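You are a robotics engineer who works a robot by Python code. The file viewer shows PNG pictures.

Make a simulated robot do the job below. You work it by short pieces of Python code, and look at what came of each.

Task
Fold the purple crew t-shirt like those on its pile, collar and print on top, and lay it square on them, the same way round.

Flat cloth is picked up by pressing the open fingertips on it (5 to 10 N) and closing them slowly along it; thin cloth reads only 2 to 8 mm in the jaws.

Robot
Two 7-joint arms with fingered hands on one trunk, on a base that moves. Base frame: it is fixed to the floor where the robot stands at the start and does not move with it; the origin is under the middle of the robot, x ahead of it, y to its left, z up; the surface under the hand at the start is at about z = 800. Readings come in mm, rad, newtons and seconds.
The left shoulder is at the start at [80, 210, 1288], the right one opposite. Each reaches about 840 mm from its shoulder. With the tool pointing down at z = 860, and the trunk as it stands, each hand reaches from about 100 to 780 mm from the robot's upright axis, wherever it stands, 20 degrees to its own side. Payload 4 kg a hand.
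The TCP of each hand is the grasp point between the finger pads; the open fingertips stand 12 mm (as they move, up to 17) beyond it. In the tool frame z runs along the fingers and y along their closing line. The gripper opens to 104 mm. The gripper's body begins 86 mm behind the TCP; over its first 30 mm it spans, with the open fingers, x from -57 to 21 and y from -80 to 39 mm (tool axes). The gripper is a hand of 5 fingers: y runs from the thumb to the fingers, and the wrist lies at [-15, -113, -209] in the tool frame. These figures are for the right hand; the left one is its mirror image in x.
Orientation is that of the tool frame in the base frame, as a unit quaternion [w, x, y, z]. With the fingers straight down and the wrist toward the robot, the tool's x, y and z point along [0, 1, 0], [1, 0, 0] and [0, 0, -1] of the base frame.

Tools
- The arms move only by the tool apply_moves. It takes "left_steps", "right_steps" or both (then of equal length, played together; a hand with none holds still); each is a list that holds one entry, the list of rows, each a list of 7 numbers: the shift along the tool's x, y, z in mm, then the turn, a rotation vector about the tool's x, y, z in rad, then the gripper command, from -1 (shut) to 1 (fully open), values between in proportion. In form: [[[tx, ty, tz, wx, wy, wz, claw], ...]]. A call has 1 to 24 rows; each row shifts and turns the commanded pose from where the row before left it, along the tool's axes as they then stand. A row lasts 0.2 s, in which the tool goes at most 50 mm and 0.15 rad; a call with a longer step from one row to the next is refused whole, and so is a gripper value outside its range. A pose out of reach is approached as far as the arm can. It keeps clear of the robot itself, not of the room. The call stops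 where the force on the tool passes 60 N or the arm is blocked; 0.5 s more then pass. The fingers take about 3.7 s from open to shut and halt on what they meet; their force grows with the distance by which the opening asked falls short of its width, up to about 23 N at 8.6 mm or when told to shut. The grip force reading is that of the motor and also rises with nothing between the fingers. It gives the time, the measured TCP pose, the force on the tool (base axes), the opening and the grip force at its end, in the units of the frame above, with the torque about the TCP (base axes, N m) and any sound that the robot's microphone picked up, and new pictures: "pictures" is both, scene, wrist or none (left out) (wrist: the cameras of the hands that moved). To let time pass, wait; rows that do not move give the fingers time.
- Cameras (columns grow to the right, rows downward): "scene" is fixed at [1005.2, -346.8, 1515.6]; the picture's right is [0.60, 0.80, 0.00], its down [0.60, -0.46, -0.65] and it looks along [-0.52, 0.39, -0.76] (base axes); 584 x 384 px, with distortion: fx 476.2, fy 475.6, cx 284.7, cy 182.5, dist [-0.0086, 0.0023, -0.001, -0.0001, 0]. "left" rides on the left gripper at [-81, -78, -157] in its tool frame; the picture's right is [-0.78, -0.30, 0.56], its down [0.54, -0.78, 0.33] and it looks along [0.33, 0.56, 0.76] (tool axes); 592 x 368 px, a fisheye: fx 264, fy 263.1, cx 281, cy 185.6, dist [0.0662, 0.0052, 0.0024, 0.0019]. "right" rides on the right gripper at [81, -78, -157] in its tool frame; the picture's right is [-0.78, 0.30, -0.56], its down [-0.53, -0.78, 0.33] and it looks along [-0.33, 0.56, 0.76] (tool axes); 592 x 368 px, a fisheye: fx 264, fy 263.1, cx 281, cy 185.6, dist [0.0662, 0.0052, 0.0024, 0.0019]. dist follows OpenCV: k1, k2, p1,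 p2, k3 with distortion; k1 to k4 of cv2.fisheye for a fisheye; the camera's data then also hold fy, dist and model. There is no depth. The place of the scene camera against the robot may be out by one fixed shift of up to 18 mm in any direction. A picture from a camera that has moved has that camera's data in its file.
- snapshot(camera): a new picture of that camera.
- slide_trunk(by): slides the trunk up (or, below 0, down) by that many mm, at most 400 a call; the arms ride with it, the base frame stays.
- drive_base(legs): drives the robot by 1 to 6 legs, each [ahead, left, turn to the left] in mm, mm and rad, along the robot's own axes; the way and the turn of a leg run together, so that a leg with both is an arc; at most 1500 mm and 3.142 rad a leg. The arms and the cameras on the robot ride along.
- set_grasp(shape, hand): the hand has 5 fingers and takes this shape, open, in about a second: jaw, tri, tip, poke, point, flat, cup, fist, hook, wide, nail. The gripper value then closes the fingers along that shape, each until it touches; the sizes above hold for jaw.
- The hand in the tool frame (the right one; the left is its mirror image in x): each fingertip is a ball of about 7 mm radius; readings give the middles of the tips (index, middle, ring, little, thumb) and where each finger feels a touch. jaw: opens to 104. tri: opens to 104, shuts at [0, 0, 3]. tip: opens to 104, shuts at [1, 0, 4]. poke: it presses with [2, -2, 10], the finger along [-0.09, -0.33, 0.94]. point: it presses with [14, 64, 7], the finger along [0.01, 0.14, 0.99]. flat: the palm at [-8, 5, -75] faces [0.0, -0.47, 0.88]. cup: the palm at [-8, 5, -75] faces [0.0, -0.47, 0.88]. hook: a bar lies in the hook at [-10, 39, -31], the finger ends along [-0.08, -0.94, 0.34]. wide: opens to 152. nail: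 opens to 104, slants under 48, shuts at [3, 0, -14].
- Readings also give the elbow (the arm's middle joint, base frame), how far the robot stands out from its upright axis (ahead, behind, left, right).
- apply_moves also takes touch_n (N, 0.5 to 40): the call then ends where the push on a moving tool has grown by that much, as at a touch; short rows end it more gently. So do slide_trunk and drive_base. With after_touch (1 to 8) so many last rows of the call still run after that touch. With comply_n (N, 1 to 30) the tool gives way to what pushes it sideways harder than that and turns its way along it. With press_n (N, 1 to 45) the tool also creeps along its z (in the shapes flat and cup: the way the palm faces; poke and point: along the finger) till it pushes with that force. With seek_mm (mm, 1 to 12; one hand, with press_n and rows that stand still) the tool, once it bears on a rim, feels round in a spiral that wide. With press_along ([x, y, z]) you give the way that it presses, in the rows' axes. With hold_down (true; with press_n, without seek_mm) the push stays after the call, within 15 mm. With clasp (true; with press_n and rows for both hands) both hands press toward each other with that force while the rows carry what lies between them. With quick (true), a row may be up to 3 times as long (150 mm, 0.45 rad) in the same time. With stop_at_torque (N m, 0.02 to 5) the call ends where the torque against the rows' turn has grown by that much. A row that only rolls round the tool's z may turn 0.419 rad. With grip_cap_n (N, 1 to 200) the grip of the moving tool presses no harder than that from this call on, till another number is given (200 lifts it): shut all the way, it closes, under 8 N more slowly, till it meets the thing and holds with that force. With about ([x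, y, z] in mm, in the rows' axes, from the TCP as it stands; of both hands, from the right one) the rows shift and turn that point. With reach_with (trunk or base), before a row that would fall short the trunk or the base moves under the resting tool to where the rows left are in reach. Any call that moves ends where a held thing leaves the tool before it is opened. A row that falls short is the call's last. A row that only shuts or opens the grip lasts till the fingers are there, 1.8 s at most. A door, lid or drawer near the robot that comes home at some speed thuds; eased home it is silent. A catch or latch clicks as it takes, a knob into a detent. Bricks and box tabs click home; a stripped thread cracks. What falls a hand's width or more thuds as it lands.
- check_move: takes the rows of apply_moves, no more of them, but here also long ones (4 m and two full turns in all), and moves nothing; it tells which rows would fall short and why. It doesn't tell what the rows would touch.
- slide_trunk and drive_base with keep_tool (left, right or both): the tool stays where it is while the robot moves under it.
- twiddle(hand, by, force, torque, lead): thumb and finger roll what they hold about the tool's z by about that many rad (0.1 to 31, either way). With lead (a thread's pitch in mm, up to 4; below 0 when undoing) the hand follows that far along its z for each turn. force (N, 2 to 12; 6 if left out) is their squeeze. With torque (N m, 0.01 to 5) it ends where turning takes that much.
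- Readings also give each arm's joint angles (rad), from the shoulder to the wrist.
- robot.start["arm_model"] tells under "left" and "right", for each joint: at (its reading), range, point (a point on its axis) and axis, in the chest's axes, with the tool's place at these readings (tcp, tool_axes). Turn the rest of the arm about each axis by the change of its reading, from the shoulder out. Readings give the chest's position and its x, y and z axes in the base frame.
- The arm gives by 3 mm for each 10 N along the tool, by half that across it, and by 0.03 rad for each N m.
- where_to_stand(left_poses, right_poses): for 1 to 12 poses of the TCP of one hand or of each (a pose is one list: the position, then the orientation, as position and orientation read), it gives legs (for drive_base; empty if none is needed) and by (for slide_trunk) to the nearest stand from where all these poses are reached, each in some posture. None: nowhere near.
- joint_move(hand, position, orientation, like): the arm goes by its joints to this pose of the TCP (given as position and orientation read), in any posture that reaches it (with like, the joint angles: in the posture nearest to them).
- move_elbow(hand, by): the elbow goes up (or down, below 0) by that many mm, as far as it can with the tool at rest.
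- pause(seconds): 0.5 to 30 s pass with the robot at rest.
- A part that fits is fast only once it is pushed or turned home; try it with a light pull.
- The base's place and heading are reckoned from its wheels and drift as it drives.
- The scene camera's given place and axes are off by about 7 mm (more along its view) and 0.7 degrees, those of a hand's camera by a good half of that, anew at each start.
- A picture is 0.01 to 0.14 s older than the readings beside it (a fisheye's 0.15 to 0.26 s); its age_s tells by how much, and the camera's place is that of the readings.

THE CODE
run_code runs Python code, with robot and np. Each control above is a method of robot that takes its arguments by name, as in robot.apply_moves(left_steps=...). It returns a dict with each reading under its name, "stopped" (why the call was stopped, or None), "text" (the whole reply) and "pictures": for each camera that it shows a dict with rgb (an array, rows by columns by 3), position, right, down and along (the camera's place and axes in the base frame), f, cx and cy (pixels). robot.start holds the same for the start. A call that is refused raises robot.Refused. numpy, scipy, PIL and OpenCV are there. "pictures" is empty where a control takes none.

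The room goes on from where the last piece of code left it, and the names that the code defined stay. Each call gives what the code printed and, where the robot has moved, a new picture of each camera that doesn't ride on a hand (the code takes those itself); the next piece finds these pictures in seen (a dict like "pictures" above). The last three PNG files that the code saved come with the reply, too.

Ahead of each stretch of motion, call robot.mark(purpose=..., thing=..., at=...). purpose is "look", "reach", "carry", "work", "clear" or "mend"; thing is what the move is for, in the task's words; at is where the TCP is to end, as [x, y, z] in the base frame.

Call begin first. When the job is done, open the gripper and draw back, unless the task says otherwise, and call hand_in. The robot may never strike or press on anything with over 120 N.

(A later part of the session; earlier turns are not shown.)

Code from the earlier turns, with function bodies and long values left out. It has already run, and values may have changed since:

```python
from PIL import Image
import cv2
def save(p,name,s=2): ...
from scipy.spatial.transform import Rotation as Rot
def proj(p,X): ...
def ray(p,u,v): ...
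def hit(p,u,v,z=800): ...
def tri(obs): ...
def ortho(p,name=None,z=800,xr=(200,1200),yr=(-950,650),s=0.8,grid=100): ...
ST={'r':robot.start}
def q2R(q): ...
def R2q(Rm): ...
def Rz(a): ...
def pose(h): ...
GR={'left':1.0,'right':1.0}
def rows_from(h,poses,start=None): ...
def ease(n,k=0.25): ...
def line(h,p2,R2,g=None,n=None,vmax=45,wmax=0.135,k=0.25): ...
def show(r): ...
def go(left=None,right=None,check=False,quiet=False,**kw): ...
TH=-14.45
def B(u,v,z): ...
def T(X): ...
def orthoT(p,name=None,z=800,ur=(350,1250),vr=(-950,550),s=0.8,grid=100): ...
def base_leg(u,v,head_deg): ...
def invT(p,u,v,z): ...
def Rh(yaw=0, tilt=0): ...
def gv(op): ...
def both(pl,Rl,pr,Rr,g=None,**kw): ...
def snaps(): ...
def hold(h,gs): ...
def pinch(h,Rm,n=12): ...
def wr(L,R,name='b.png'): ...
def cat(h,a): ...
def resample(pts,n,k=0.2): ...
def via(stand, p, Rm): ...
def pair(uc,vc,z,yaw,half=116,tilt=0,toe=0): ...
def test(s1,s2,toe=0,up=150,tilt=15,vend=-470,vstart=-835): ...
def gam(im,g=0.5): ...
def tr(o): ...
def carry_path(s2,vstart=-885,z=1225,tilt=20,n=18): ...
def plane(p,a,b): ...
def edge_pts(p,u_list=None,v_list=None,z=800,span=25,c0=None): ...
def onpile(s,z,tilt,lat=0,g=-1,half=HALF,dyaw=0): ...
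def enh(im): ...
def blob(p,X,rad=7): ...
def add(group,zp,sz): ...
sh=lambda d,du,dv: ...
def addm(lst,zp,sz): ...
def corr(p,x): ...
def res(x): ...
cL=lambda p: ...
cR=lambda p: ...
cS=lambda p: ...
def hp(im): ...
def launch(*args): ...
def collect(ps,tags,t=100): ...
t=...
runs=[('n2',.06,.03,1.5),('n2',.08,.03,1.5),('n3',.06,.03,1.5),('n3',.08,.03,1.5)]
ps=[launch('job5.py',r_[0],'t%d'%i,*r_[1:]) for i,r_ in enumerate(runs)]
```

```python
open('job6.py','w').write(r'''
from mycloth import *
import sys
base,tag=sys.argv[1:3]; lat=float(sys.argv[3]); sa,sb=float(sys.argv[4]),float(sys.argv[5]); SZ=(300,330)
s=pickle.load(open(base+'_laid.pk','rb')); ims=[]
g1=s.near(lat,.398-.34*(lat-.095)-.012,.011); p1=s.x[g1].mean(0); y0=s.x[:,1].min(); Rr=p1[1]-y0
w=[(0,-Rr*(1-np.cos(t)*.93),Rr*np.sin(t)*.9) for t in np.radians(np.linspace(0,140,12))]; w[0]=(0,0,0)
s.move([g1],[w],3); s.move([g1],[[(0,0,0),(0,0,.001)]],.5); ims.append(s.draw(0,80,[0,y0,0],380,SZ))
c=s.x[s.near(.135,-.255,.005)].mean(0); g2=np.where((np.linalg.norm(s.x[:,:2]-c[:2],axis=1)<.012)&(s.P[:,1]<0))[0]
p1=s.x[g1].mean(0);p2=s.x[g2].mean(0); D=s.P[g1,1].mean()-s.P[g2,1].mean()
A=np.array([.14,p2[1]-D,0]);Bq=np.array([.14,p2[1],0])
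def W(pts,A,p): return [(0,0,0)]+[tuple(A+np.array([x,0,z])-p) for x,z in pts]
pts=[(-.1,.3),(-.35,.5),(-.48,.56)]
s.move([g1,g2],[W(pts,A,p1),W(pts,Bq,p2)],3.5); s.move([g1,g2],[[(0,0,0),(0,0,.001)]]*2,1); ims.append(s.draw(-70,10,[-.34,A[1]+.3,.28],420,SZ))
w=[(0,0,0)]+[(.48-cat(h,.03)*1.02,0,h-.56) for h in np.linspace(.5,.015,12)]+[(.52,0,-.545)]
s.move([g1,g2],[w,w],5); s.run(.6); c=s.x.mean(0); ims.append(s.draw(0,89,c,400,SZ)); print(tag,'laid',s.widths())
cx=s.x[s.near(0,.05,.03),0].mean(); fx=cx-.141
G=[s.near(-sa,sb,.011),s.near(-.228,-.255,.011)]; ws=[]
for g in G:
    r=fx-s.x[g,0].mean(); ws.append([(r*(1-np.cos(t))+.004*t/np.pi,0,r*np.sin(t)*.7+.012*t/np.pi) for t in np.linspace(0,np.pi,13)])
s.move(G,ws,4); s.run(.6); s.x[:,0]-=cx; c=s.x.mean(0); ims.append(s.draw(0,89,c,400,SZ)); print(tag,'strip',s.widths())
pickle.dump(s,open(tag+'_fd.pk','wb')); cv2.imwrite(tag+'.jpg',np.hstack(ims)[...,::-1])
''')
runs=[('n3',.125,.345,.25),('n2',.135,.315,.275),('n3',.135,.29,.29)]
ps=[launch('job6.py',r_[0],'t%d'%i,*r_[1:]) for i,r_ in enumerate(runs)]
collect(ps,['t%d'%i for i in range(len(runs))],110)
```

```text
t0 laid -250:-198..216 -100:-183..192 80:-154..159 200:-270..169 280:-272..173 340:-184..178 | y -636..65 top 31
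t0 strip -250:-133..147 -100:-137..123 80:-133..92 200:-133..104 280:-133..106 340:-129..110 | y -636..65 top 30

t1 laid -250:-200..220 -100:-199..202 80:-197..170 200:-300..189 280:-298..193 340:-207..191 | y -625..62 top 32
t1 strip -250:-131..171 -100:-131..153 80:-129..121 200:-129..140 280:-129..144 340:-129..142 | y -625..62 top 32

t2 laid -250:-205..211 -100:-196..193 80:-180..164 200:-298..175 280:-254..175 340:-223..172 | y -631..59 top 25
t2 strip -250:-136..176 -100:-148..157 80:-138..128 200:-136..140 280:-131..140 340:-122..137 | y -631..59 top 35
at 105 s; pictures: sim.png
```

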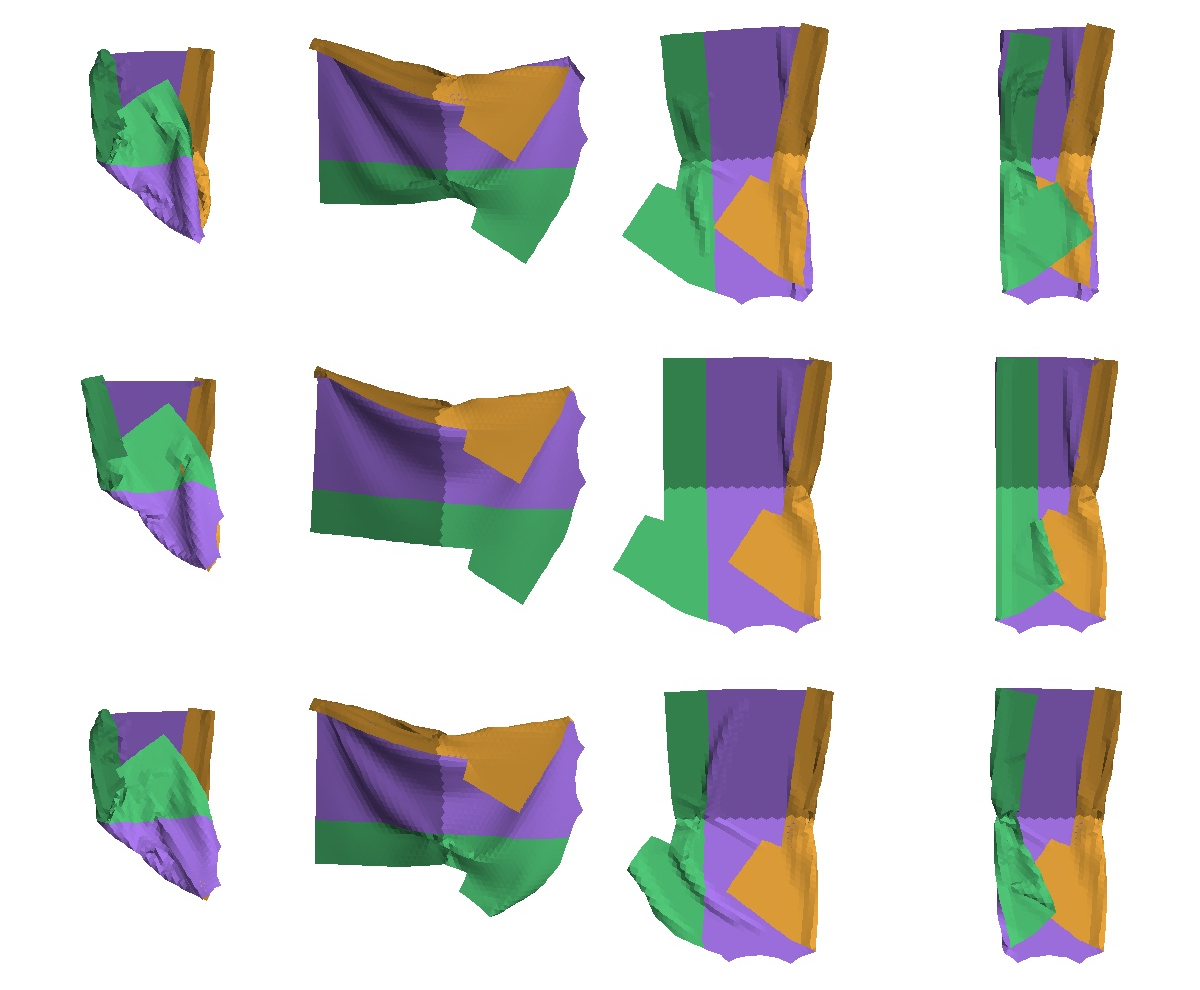

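```python
open('job7.py','w').write(r'''
from mycloth import *
import sys
base,tag,mode=sys.argv[1:4]; lat,dep,H=map(float,sys.argv[4:7]); SZ=(300,260)
s=pickle.load(open(base+'_strip.pk','rb'))
if mode=='C': s.x[:,2]=.018-s.x[:,2]; s.x[:,0]*=-1; s.v[:]=0; s.ts[:]=0; s.tg[:]=0; del s.I; s.run(.5)
G=[np.where(np.linalg.norm((s.x[:,:2]-[k*lat,dep])*[1,1.6],axis=1)<.014)[0] for k in (-1,1)]
print(tag,[(int((abs(s.P[g,0])>.141).sum()),len(g)) for g in G]); Rr=dep-.05
if mode=='Y':
    w=[(0,-.6*cat(h,.05),h) for h in np.linspace(0,.68,10)]; s.move(G,[w,w],4,[(1.3,0,0)]*2); im0=s.draw(180,10,[0,0,.35],330,SZ)
    w=[(0,0,0),(0,0,-.05)]+[(0,-(.63-h)*1.05-.05,h-.68) for h in np.linspace(.6,Rr,5)]; e=np.array(w[-1])
    w+=[tuple(e+[0,Rr*np.cos(t)+.0,Rr*(np.sin(t)*.93-1)+.02]) for t in np.radians(np.linspace(80,0,9))]
    s.move(G,[w,w],6,[(-.3,0,0)]*2)
else:
    ts=np.radians(np.linspace(0,178,19)); w=np.array([(0,-Rr*(1-np.cos(t))*1.02,H*np.sin(t)**.8+.012*t/np.pi) for t in ts])
    s.move(G,[w[:8]]*2,1.8,[(1.4,0,0)]*2); s.move(G,[w[7:13]-w[7]]*2,2.2); im0=s.draw(100,5,[0,0,.1],450,SZ); s.move(G,[w[12:]-w[12]]*2,1.8,[(.3,0,0)]*2)
s.run(.7); print(' ',sys.argv[3:],s.widths()); c=s.x.mean(0)
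cv2.imwrite(tag+'.jpg',np.hstack([im0,s.draw(0 if mode=='Y' else 180,89,c,620,SZ),s.draw(0,-89,c,620,SZ),s.draw(170 if mode=='Y' else -10,20,c,750,SZ)])[...,::-1])
''')
runs=[('n3','Y',.115,.36,0),('n3','C',.115,.362,.26),('n3','C',.115,.362,.13),('n1','C',.115,.362,.13)]
ps=[launch('job7.py',r_[0],'t%d'%i,*r_[1:]) for i,r_ in enumerate(runs)]
collect(ps,['t%d'%i for i in range(len(runs))],110)
```

```text
t0 [(1, 4), (1, 4)]
  ['Y', '0.115', '0.36', '0'] -250:-157..167 -100:-165..171 80:-150..163 200:-152..145 280:-150..168 340:-131..135 | y -314..28 top 61

t1 [(2, 5), (2, 5)]
  ['C', '0.115', '0.362', '0.26'] -250:-142..142 -100:-143..142 80:-141..140 200:-138..138 280:-139..136 340:-136..136 | y -351..35 top 26

t2 [(2, 5), (2, 5)]
  ['C', '0.115', '0.362', '0.13'] -250:-143..142 -100:-143..142 80:-142..142 200:-141..140 280:-138..139 340:-137..131 | y -327..35 top 37

t3 [(2, 5), (2, 5)]
  ['C', '0.115', '0.362', '0.13'] -250:-143..142 -100:-143..142 80:-139..142 200:-142..142 280:-140..142 340:-139..142 | y -329..36 top 34
at 105 s; pictures: sim.png
```

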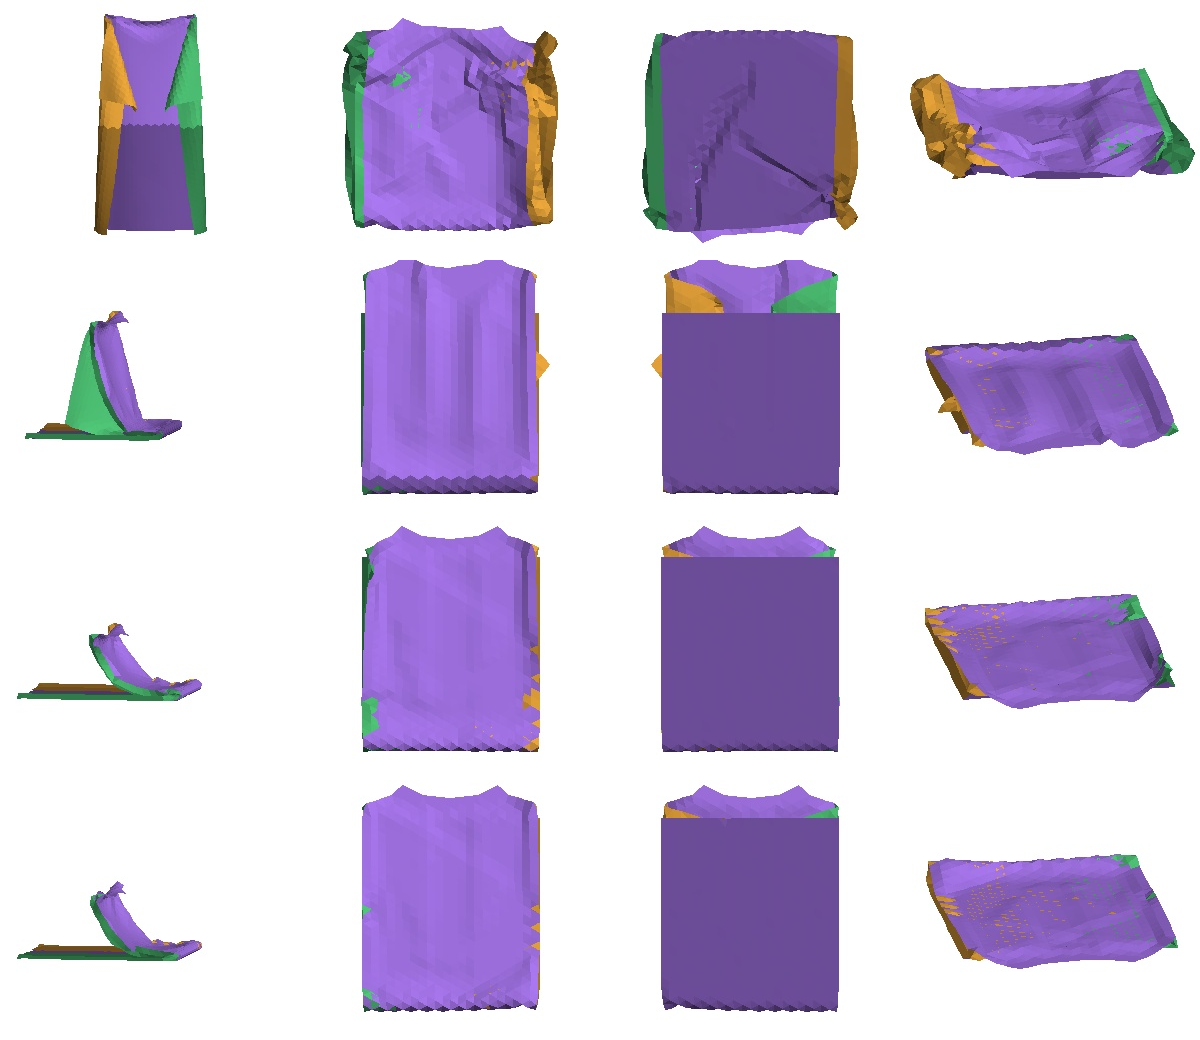

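```python
def stand():
    x,y,hd=ST['r']['robot x, y, heading']; return (*np.round(T([x,y,0])[:2]),round(np.degrees(hd)-TH,1))
def chk(A,Bq):
    c=robot.check_move(left_steps=[rows_from('left',A)],right_steps=[rows_from('right',Bq)])
    print('\n'.join(t[:190] for t in c['text'].split('\n') if 'fingertips' not in t)); return 'every row is in reach' in c['text']
def vv(s,lst): return [(*via(s,B(u,v,z),Rh(yw,t)),0) for u,v,z,yw,t in lst]
SA=(300,-470,-35)
Ls=[(720,-700,960,-20,0),(705,-754,900,4,1),(705,-754,865,4,1),(730,-700,980,4,0),(790,-500,1120,4,0),(850,-270,1080,4,0),(850,-270,1080,4,0),(850,-270,1080,4,0),(850,-150,1150,0,0),(850,-80,1330,-17,0)]
Rs=[(450,-680,1010,-40,0),(400,-720,980,-30,0),(400,-720,980,-30,0),(400,-720,980,-30,0),(420,-720,980,-25,0),(500,-720,960,-15,0),(745,-712,920,4,1),(745,-712,868,4,1),(720,-720,1100,0,0),(670,-680,1330,-17,0)]
ok=chk(vv(SA,Ls),vv(SA,Rs))
```

```text
left hand would fall short: row 5 (row 5: the arm would meet the robot's body; short by 115.0 mm and 0.0 rad; another posture of the arm reaches the last pose; with reach_with the robot look
at 105 s; pictures: scene
```

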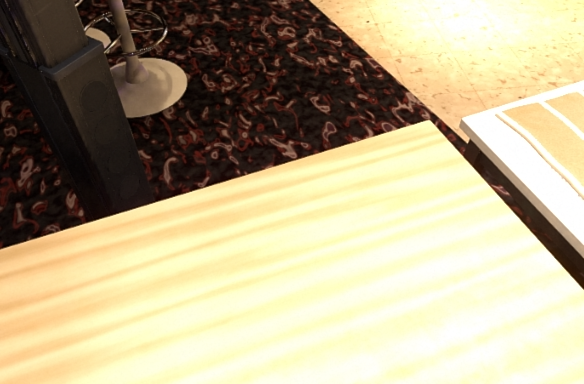

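```python
Ls=[(720,-700,960,-20,0),(705,-754,900,4,1),(705,-754,865,4,1),(730,-700,970,4,0),(800,-500,1020,4,0),(850,-270,1050,4,0),(850,-270,1050,4,0),(850,-270,1050,4,0),(850,-150,1150,0,0),(850,-80,1330,-12,0)]
Rs=[(450,-680,1010,-40,0),(400,-720,980,-30,0),(400,-720,980,-30,0),(400,-720,980,-30,0),(420,-720,980,-25,0),(500,-720,960,-15,0),(745,-712,920,4,1),(745,-712,868,4,1),(720,-720,1100,0,0),(720,-690,1330,-12,0)]
for SA in [(300,-470,-35),(260,-490,-35),(260,-520,-25),(290,-510,-20),(240,-530,-30)]:
    print(SA); ok=chk(vv(SA,Ls),vv(SA,Rs))
```

```text
(300, -470, -35)
every row is in reach
(260, -490, -35)
every row is in reach
(260, -520, -25)
every row is in reach
(290, -510, -20)
every row is in reach
(240, -530, -30)
every row is in reach
at 105 s; pictures: scene
```

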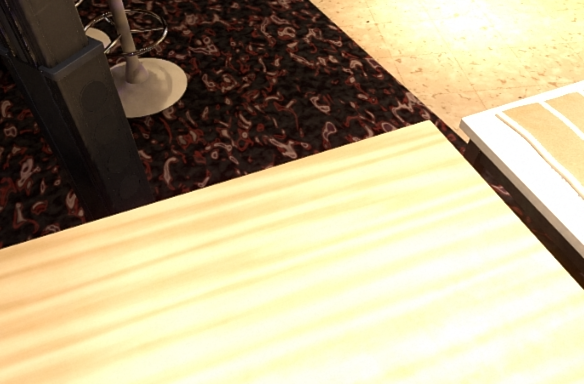

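```python
SA=(275,-495,-28)
if chk(vv(SA,Ls),vv(SA,Rs)):
    robot.mark(purpose='mend',thing='purple crew t-shirt',at=B(705,-754,865).tolist())
    r=robot.drive_base(legs=[base_leg(*SA)]); ST['r']=r; show(r); print(stand(),T(pose('left')[0]),T(pose('right')[0]))
    a,b=both(B(705,-754,915),Rh(4,1),B(400,-720,980),Rh(-30,0),gv(28))
    b=[(p,R_,gv(44)) for p,R_,g in b]
    if chk(a,b):
        r=go(a,b); print([np.round(T(r[h+'_elbow'])) for h in ('left','right')])
        S11,L11,R11=snaps(); wr(L11,R11)
        a_=orthoT(cL(L11),z=868,ur=(560,860),vr=(-850,-600),s=2.5,grid=50); b_=orthoT(cR(R11),z=868,ur=(560,860),vr=(-850,-600),s=2.5,grid=50)
        Image.fromarray(np.hstack([a_,b_])).save('a.png')
```

```text
every row is in reach
t 107.5 stopped None
  left [659.4, -692.3, 1050.1] F [-0.1, 0.4, 0.3] open 82.6 grip 0.2 elbow [385.0, -715.0, 1315.0]
  right [347.0, -763.0, 1051.8] F [2.2, 2.3, -0.6] open 80.8 grip 0.0 elbow [62.0, -782.0, 1140.0]
(np.float64(273.0), np.float64(-487.0), np.float64(-28.9)) [ 811.29349702 -505.85621642 1050.1       ] [ 526.41815801 -652.27442302 1051.8       ]
every row is in reach
t 110.9 stopped None
  left [494.7, -906.1, 915.1] F [-0.4, 0.2, 0.7] open 28.3 grip 0.0 elbow [271.0, -724.0, 1357.0]
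  right [207.0, -796.0, 980.8] F [0.8, 1.7, -0.5] open 42.7 grip 0.0 elbow [-169.0, -662.0, 1257.0]
[array([ 443., -633., 1357.]), array([   2., -683., 1257.])]
at 111 s; pictures: scene, b.png, a.png
```

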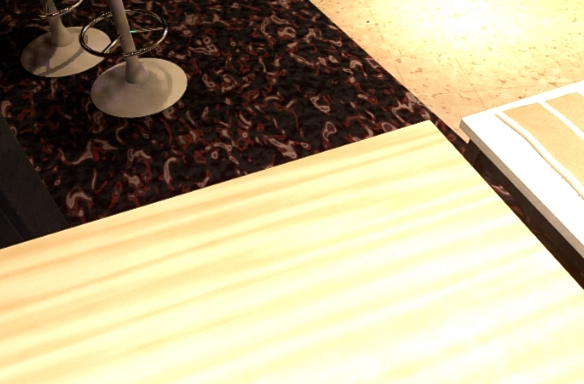

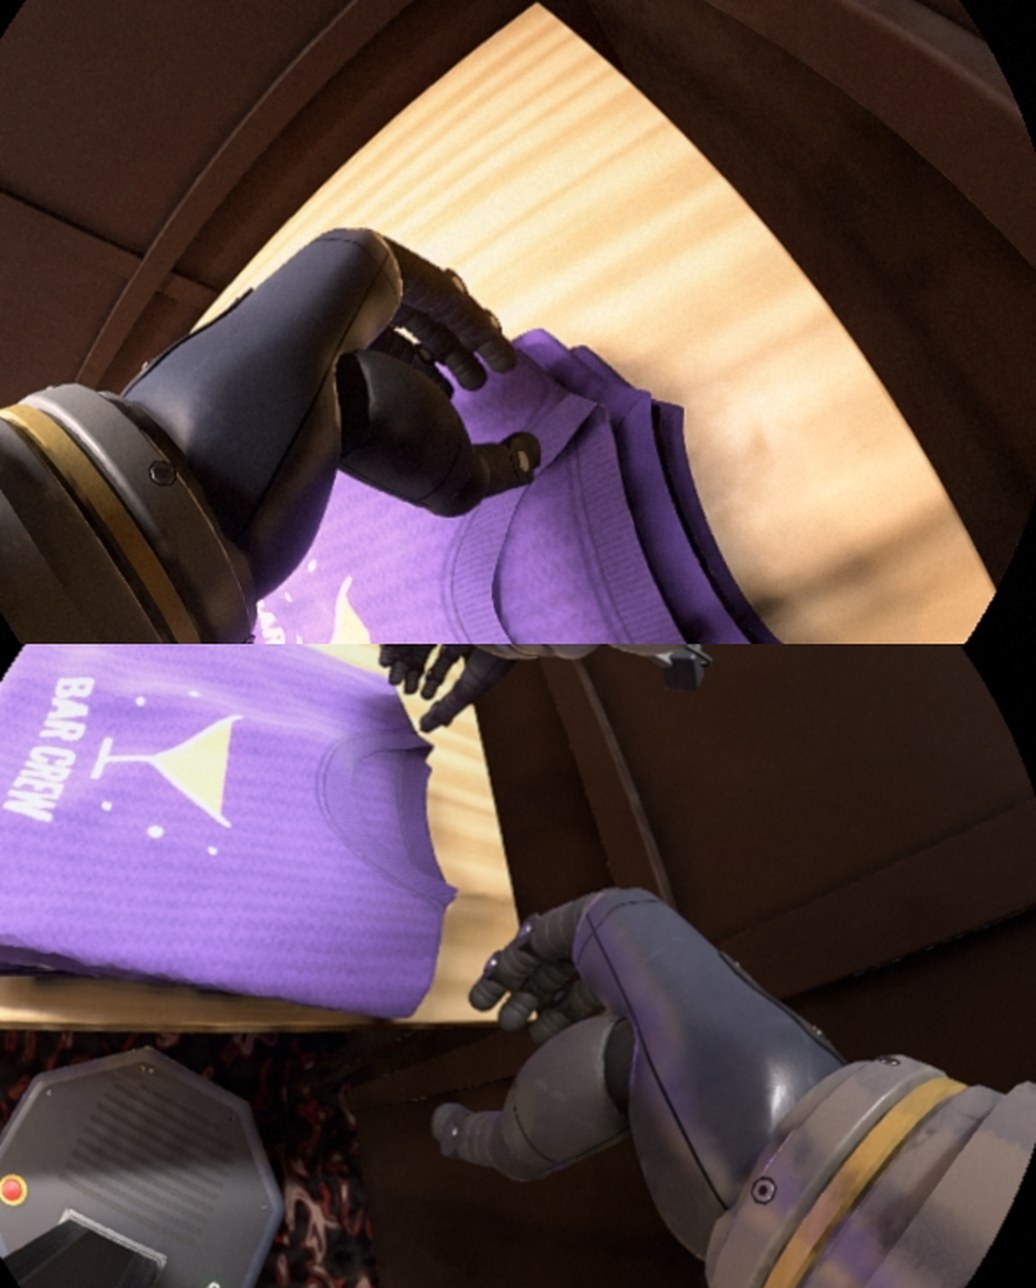

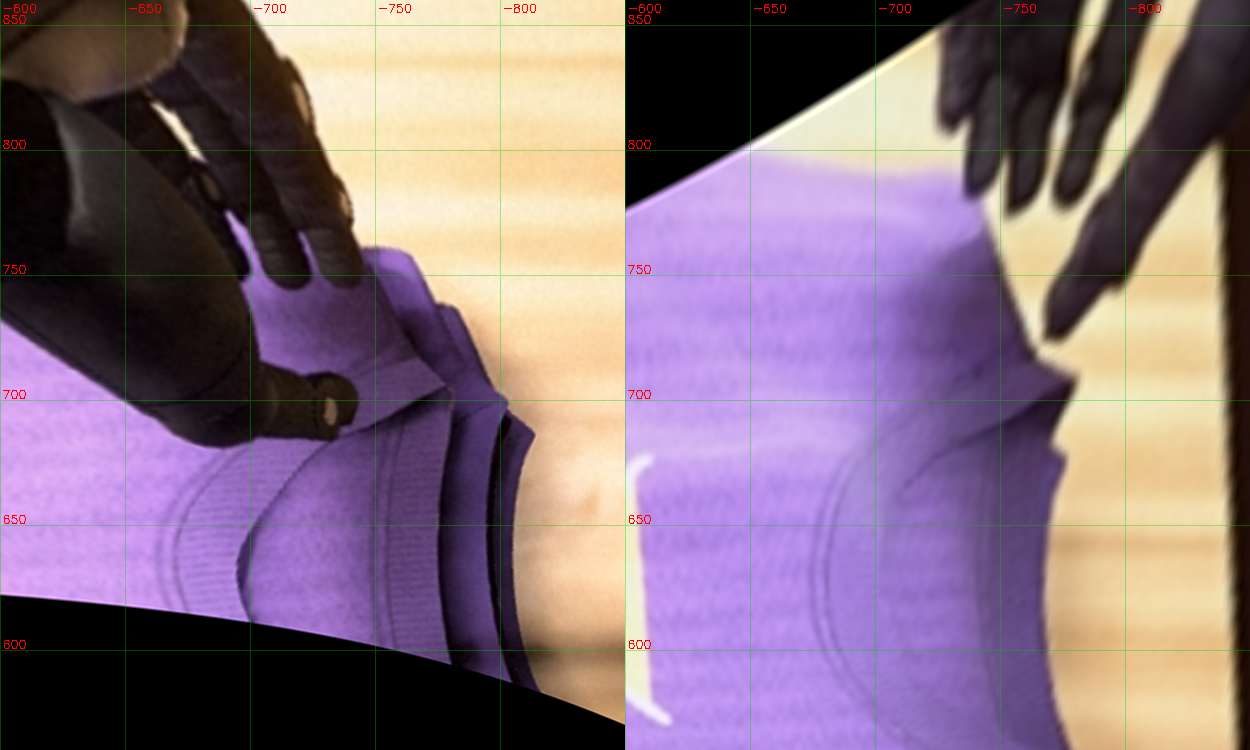

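```python
RS=Rh(2,1.5)@Rot.from_euler('y',4,degrees=True).as_matrix()
print('index/middle/thumb height',[round((RS@np.array(t))[2],1) for t in ([-6,21,4],[11,21,3.6],[0,-21,2.6])])
```

```text
index/middle/thumb height [np.float64(-3.9), np.float64(-2.3), np.float64(-3.1)]
at 111 s; pictures: none, as the robot has not moved
```

```python
RS=Rh(2,2.3)@Rot.from_euler('y',4,degrees=True).as_matrix()
robot.mark(purpose='mend',thing='purple crew t-shirt',at=B(694,-756,862).tolist())
r=go(left=line('left',B(694,-756,876),RS,gv(32),n=5))
r=go(left=hold('left',[GR['left']]*8),press_n=7)
print(T(pose('left')[0]),r['left_fingertips'])
L12=robot.snapshot(camera='left')['pictures']['left']
Image.fromarray(cv2.resize(gam(L12['rgb'],0.75)[130:330,210:450],None,fx=4,fy=4,interpolation=cv2.INTER_CUBIC)).save('a.png')
```

```text
t 112.4 stopped None
  left [484.1, -905.4, 876.6] F [1.4, -1.1, 0.2] open 32.5 grip 0.0 elbow [273.0, -705.0, 1308.0]
  right [207.0, -796.1, 980.6] F [0.6, 1.9, -0.6] open 42.7 grip 0.0 elbow [-169.0, -662.0, 1257.0]
t 114.2 stopped None
  left [483.5, -905.4, 872.2] F [1.3, 0.0, 6.7] open 30.8 grip 0.0 elbow [276.0, -704.0, 1304.0]
  right [206.6, -795.8, 980.7] F [0.7, 1.9, -0.3] open 42.7 grip 0.0 elbow [-168.0, -662.0, 1257.0]
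[ 694.13387533 -756.10817554  872.2       ] [[-5.5, 23.0, 4.2], [11.1, 22.7, 3.9], [27.9, 22.9, -0.2], [43.4, 26.0, -12.0], [-0.4, -24.4, 2.7]]
at 114 s; pictures: scene, a.png
```

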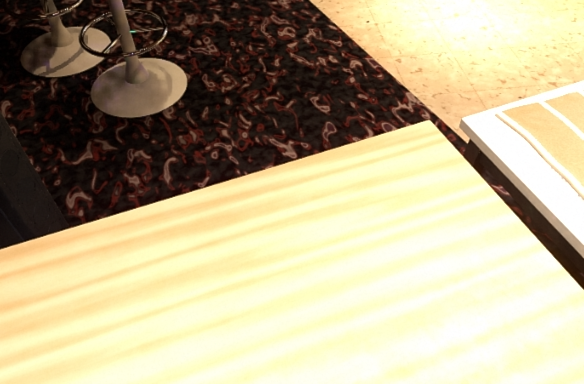

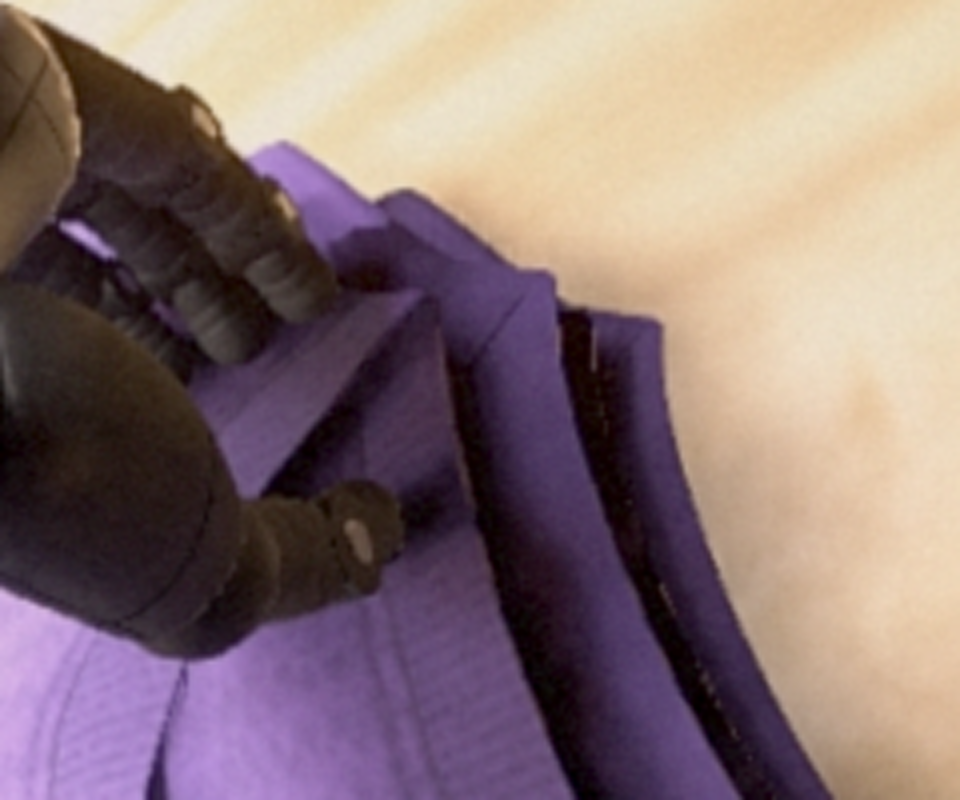

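```python
r=go(left=pinch('left',RS,8),press_n=7); print(r['left_fingertips'])
robot.mark(purpose='mend',thing='purple crew t-shirt',at=B(850,-270,1050).tolist())
w=resample([(694,-756,872),(695,-754,890),(702,-742,925),(715,-715,955)],6,0.3)
r=go(left=[(B(*p),RS,-1) for p in w]); print(r['left_fingertips'])
S11,L11,R11=snaps(); wr(L11,R11)
```

```text
t 118.1 stopped None
  left [485.3, -904.5, 871.1] F [1.3, -0.7, 9.5] open 5.2 grip 23.6 elbow [279.0, -702.0, 1299.0]
  right [206.6, -795.3, 980.9] F [0.6, 2.0, -0.1] open 42.7 grip 0.0 elbow [-168.0, -662.0, 1257.0]
[[-7.0, 9.8, 2.9], [9.3, 10.0, 3.2], [26.5, 7.6, 0.4], [41.9, 9.1, -12.0], [-0.9, 1.9, -0.9]]
t 119.7 stopped None
  left [512.8, -871.3, 950.3] F [1.1, -0.1, 0.2] open 3.8 grip 23.0 elbow [233.0, -715.0, 1371.0]
  right [207.1, -795.9, 980.8] F [0.1, 3.2, -1.1] open 42.7 grip 0.1 elbow [-168.0, -662.0, 1257.0]
[[-4.9, 9.0, 4.5], [10.9, 9.7, 3.2], [27.4, 5.1, -0.1], [42.2, 7.3, -12.2], [0.2, 2.3, -1.3]]
at 120 s; pictures: scene, b.png
```

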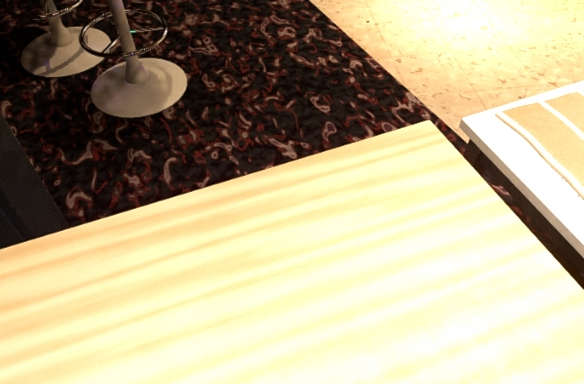

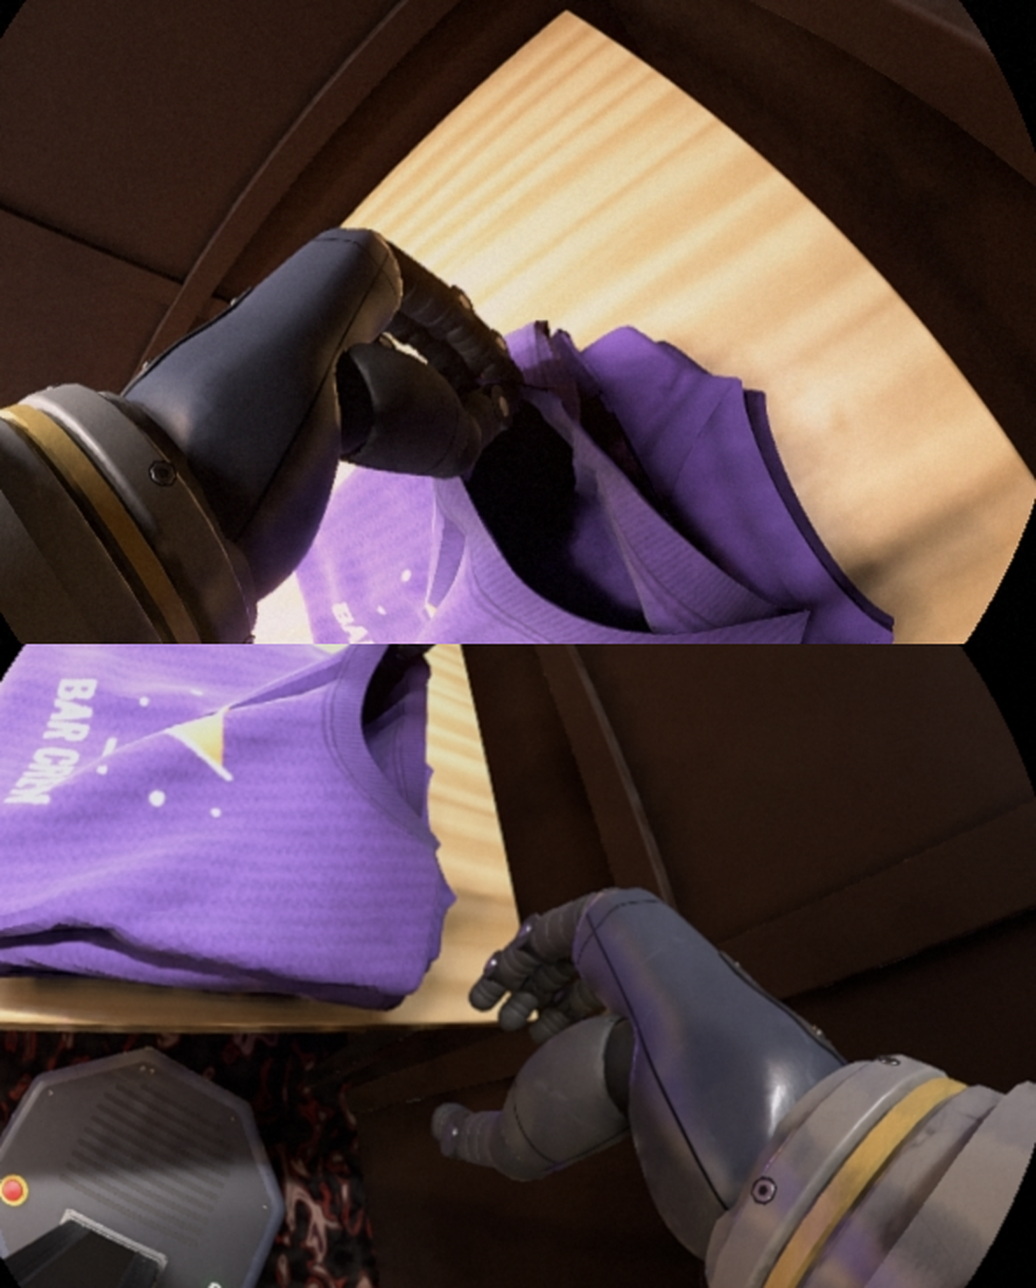

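```python
w=resample([(715,-715,951),(735,-660,985),(775,-560,1015),(815,-440,1035),(845,-320,1045),(850,-275,1050)],18,0.2)
a=[(B(*p),RS,-1) for p in w]
p0,R0_=pose('right'); f=np.clip((ease(18,0.3)-0.25)/0.75,0,1)
b=[(p0+(B(600,-725,965)-p0)*k,Rh(-30+30*k,0),gv(44)) for k in f]
if chk(a,b):
    r=go(a,b); print(r['left_fingertips'],[np.round(T(r[h+'_elbow'])) for h in ('left','right')])
    S11,L11,R11=snaps(); wr(L11,R11)
    orthoT(cR(R11),'a.png',z=866,ur=(480,900),vr=(-850,-350),s=2,grid=50)
```

```text
every row is in reach
t 127.3 stopped None
  left [754.2, -477.5, 1049.8] F [-0.5, -1.8, -2.7] open 3.8 grip 23.4 elbow [521.0, -684.0, 1405.0]
  right [400.6, -850.3, 965.6] F [-1.7, 2.7, 0.0] open 42.7 grip 0.0 elbow [1.0, -738.0, 1142.0]
[[-4.9, 9.0, 4.5], [10.9, 9.7, 3.2], [27.4, 5.1, -0.1], [42.2, 7.3, -12.2], [0.2, 2.3, -1.3]] [array([ 675., -532., 1405.]), array([ 185., -714., 1142.])]
at 127 s; pictures: scene, b.png, a.png
```

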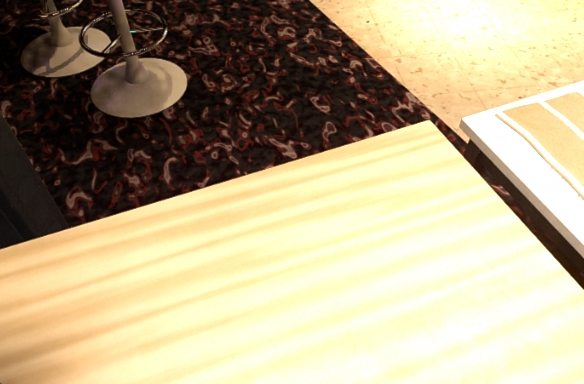

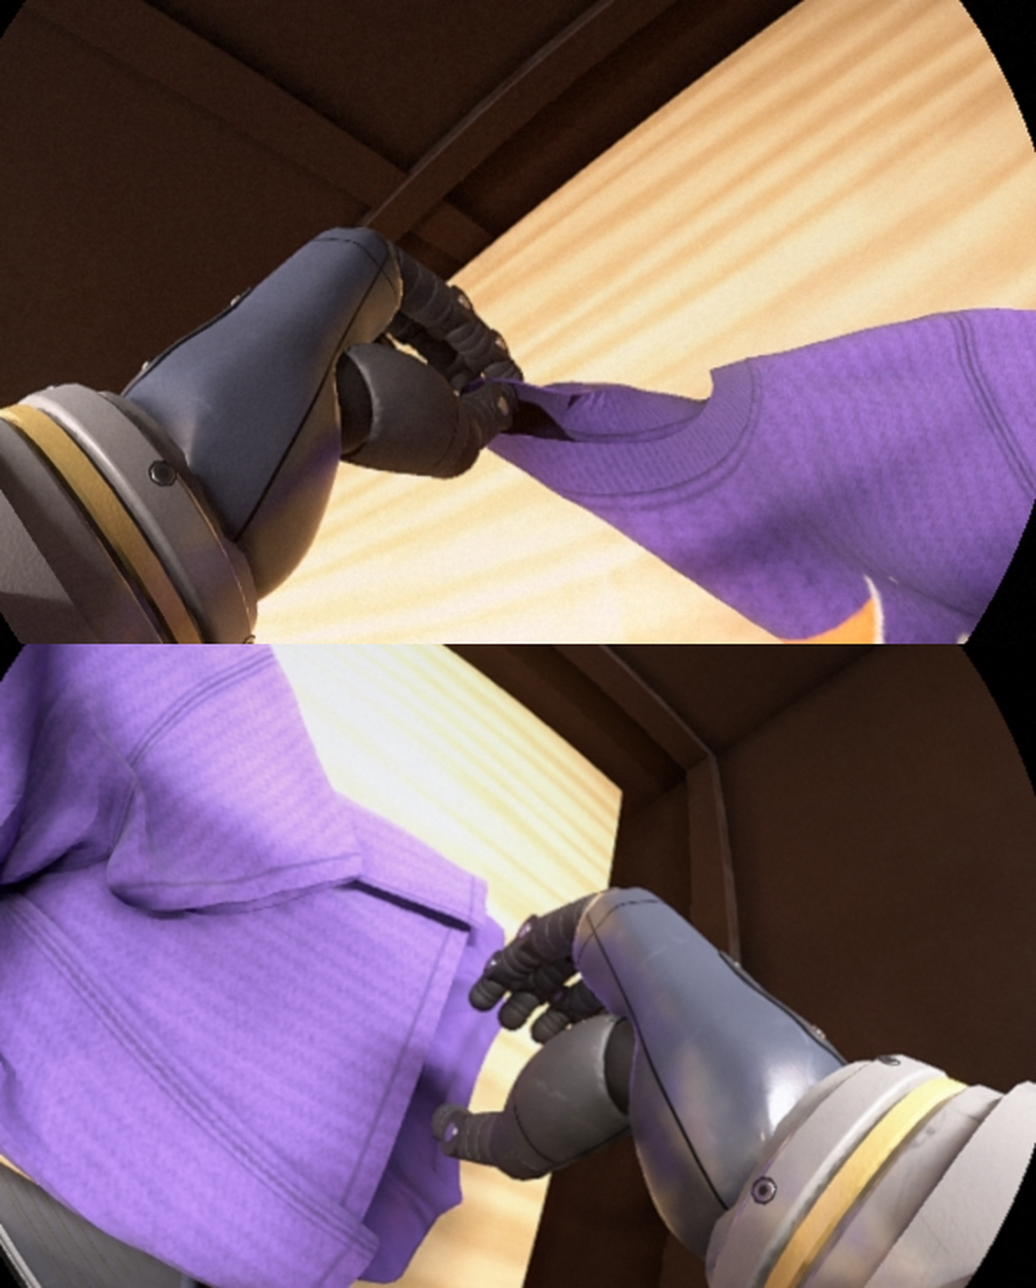

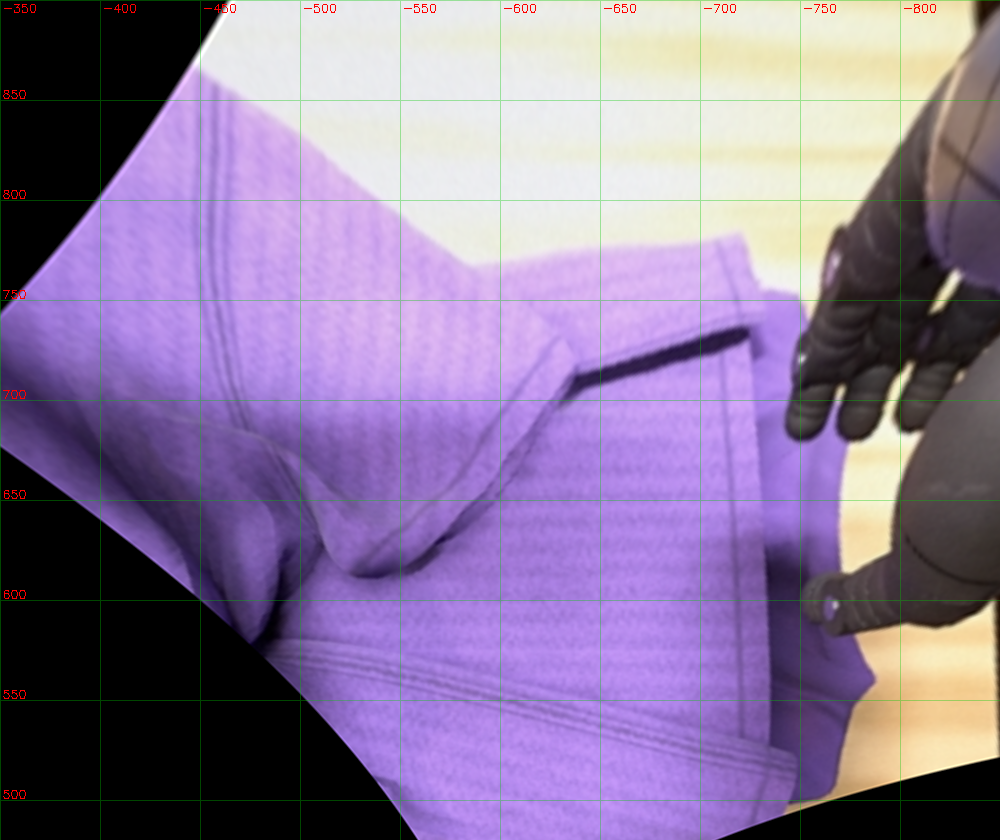

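```python
robot.mark(purpose='mend',thing='purple crew t-shirt',at=B(735,-700,873).tolist())
w=resample([(600,-725,965),(680,-712,945),(725,-702,912),(735,-700,890),(735,-700,882)],9,0.3)
r=go(right=[(B(*p),Rh(3,1.5),gv(36)) for p in w])
r=go(right=hold('right',[GR['right']]*7),press_n=7)
print(T(pose('right')[0]))
if r['right_wrist_force'][2]>4:
    r=go(right=pinch('right',Rh(3,1.5),9),press_n=7); print(r['right_fingertips'])
S11,L11,R11=snaps(); wr(L11,R11)
```

```text
t 129.6 stopped None
  left [754.5, -477.1, 1049.7] F [-0.3, -1.6, -2.4] open 3.8 grip 23.1 elbow [521.0, -684.0, 1405.0]
  right [537.7, -861.8, 882.8] F [0.6, 2.0, 1.2] open 36.4 grip 0.0 elbow [138.0, -756.0, 1149.0]
t 131.2 stopped None
  left [754.3, -476.8, 1049.7] F [-0.3, -1.6, -2.4] open 3.8 grip 23.1 elbow [521.0, -684.0, 1405.0]
  right [538.1, -861.7, 873.5] F [0.1, 3.4, 6.1] open 36.4 grip 0.0 elbow [140.0, -757.0, 1149.0]
[ 736.10196506 -700.1659782   873.5       ]
t 134.9 stopped None
  left [754.3, -476.6, 1049.7] F [-0.5, -1.2, -2.9] open 3.8 grip 22.7 elbow [521.0, -684.0, 1405.0]
  right [540.7, -861.7, 872.8] F [1.9, 4.8, 7.4] open 9.1 grip 22.7 elbow [142.0, -758.0, 1150.0]
[[5.2, 11.0, 3.7], [-12.4, 12.0, 2.8], [-27.4, 8.2, 0.6], [-42.7, 10.1, -11.0], [0.6, -0.5, -0.5]]
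at 135 s; pictures: scene, b.png
```

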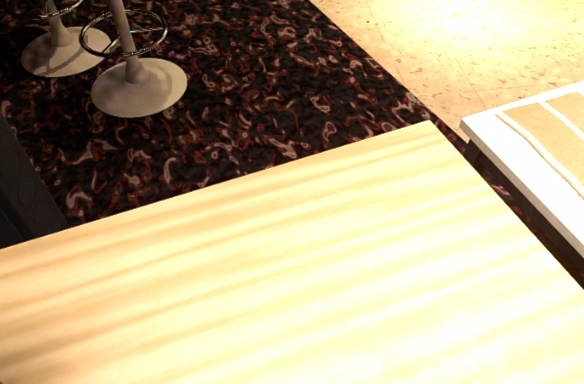

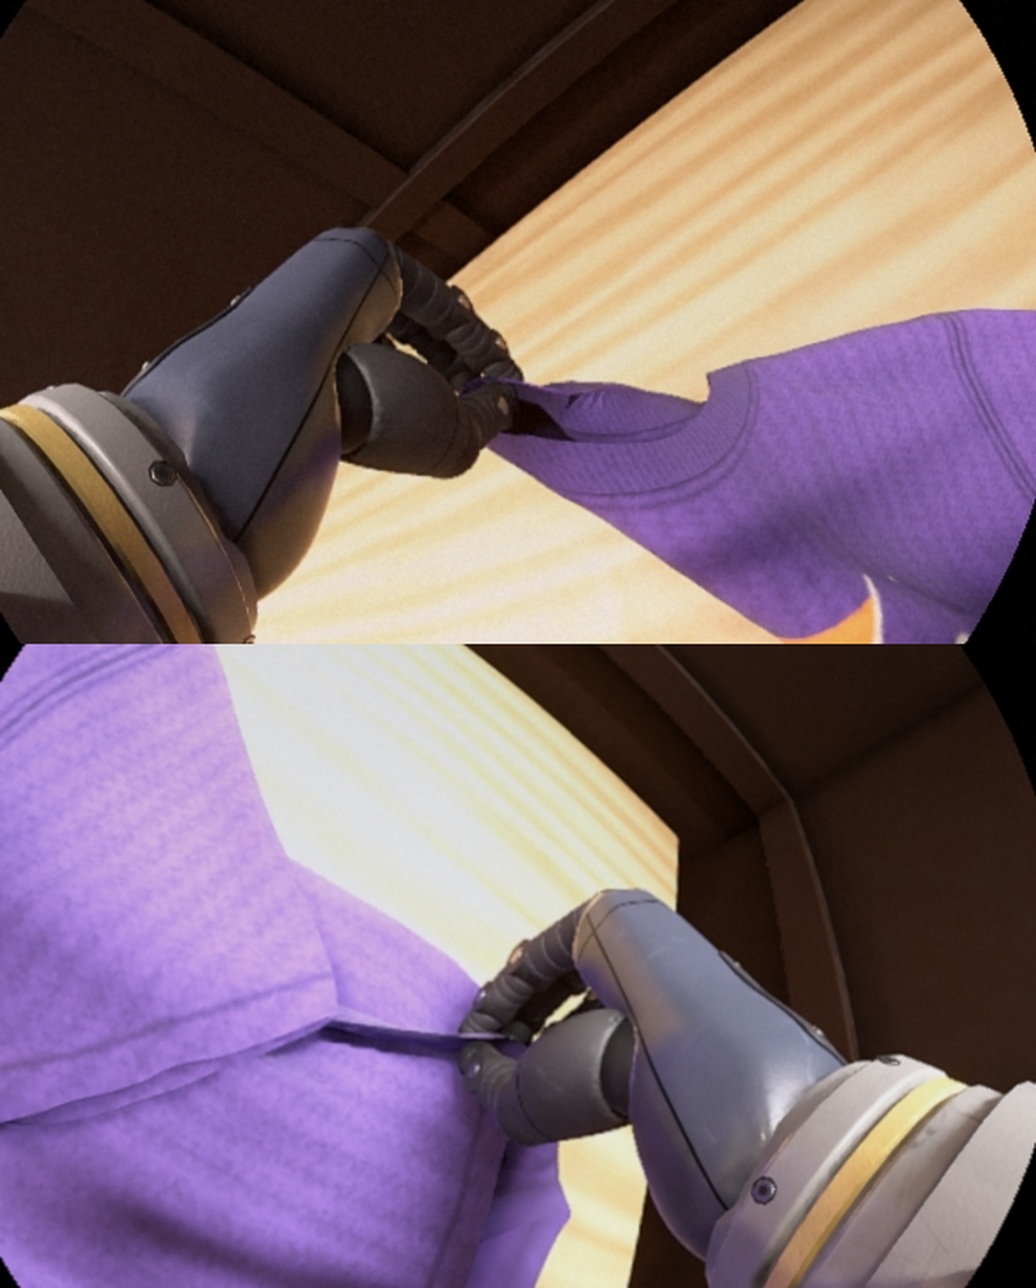

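```python
n=22
wl=resample([(850,-275,1050),(852,-230,1090),(852,-150,1190),(850,-85,1290),(850,-70,1340)],n,0.2)
wrr=resample([(737,-700,875),(737,-700,930),(735,-700,1100),(730,-692,1260),(728,-690,1340)],n,0.2)
f=ease(n,0.2); _,Rl=pose('left'); dl=Rot.from_matrix(Rl.T@Rh(-11,3)).as_rotvec()
a=[(B(*p),Rl@Rot.from_rotvec(dl*k).as_matrix(),-1) for p,k in zip(wl,f)]
b=[(B(*p),Rh(3-14*k,2),-1) for p,k in zip(wrr,f)]
print(np.round(np.linalg.norm(wl-wrr,axis=1)))
if chk(a,b):
    robot.mark(purpose='mend',thing='purple crew t-shirt',at=b[-1][0].tolist())
    r=go(a,b); print(r['left_fingertips'],r['right_fingertips'],[np.round(T(r[h+'_elbow'])) for h in ('left','right')])
    S11,L11,R11=snaps(); wr(L11,R11)
```

```text
[474. 478. 483. 491. 501. 511. 521. 531. 541. 551. 562. 571. 580. 589.
 598. 607. 616. 623. 627. 630. 631. 632.]
every row is in reach
t 141.3 stopped None
  left [805.2, -280.5, 1339.1] F [1.0, -1.9, -0.7] open 3.8 grip 22.9 elbow [627.0, -505.0, 1515.0]
  right [534.0, -850.5, 1335.4] F [-0.5, 1.5, -0.6] open 3.1 grip 22.7 elbow [301.0, -765.0, 1266.0]
[[-4.9, 9.0, 4.5], [10.9, 9.7, 3.2], [27.4, 5.1, -0.1], [42.2, 7.3, -12.2], [0.2, 2.3, -1.3]] [[8.3, 11.9, 4.2], [-11.2, 7.5, 1.1], [-27.7, 3.7, -0.3], [-42.8, 5.7, -11.8], [1.9, 1.0, -0.1]] [array([ 733., -333., 1515.]), array([ 482., -666., 1266.])]
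at 141 s; pictures: scene, b.png
```

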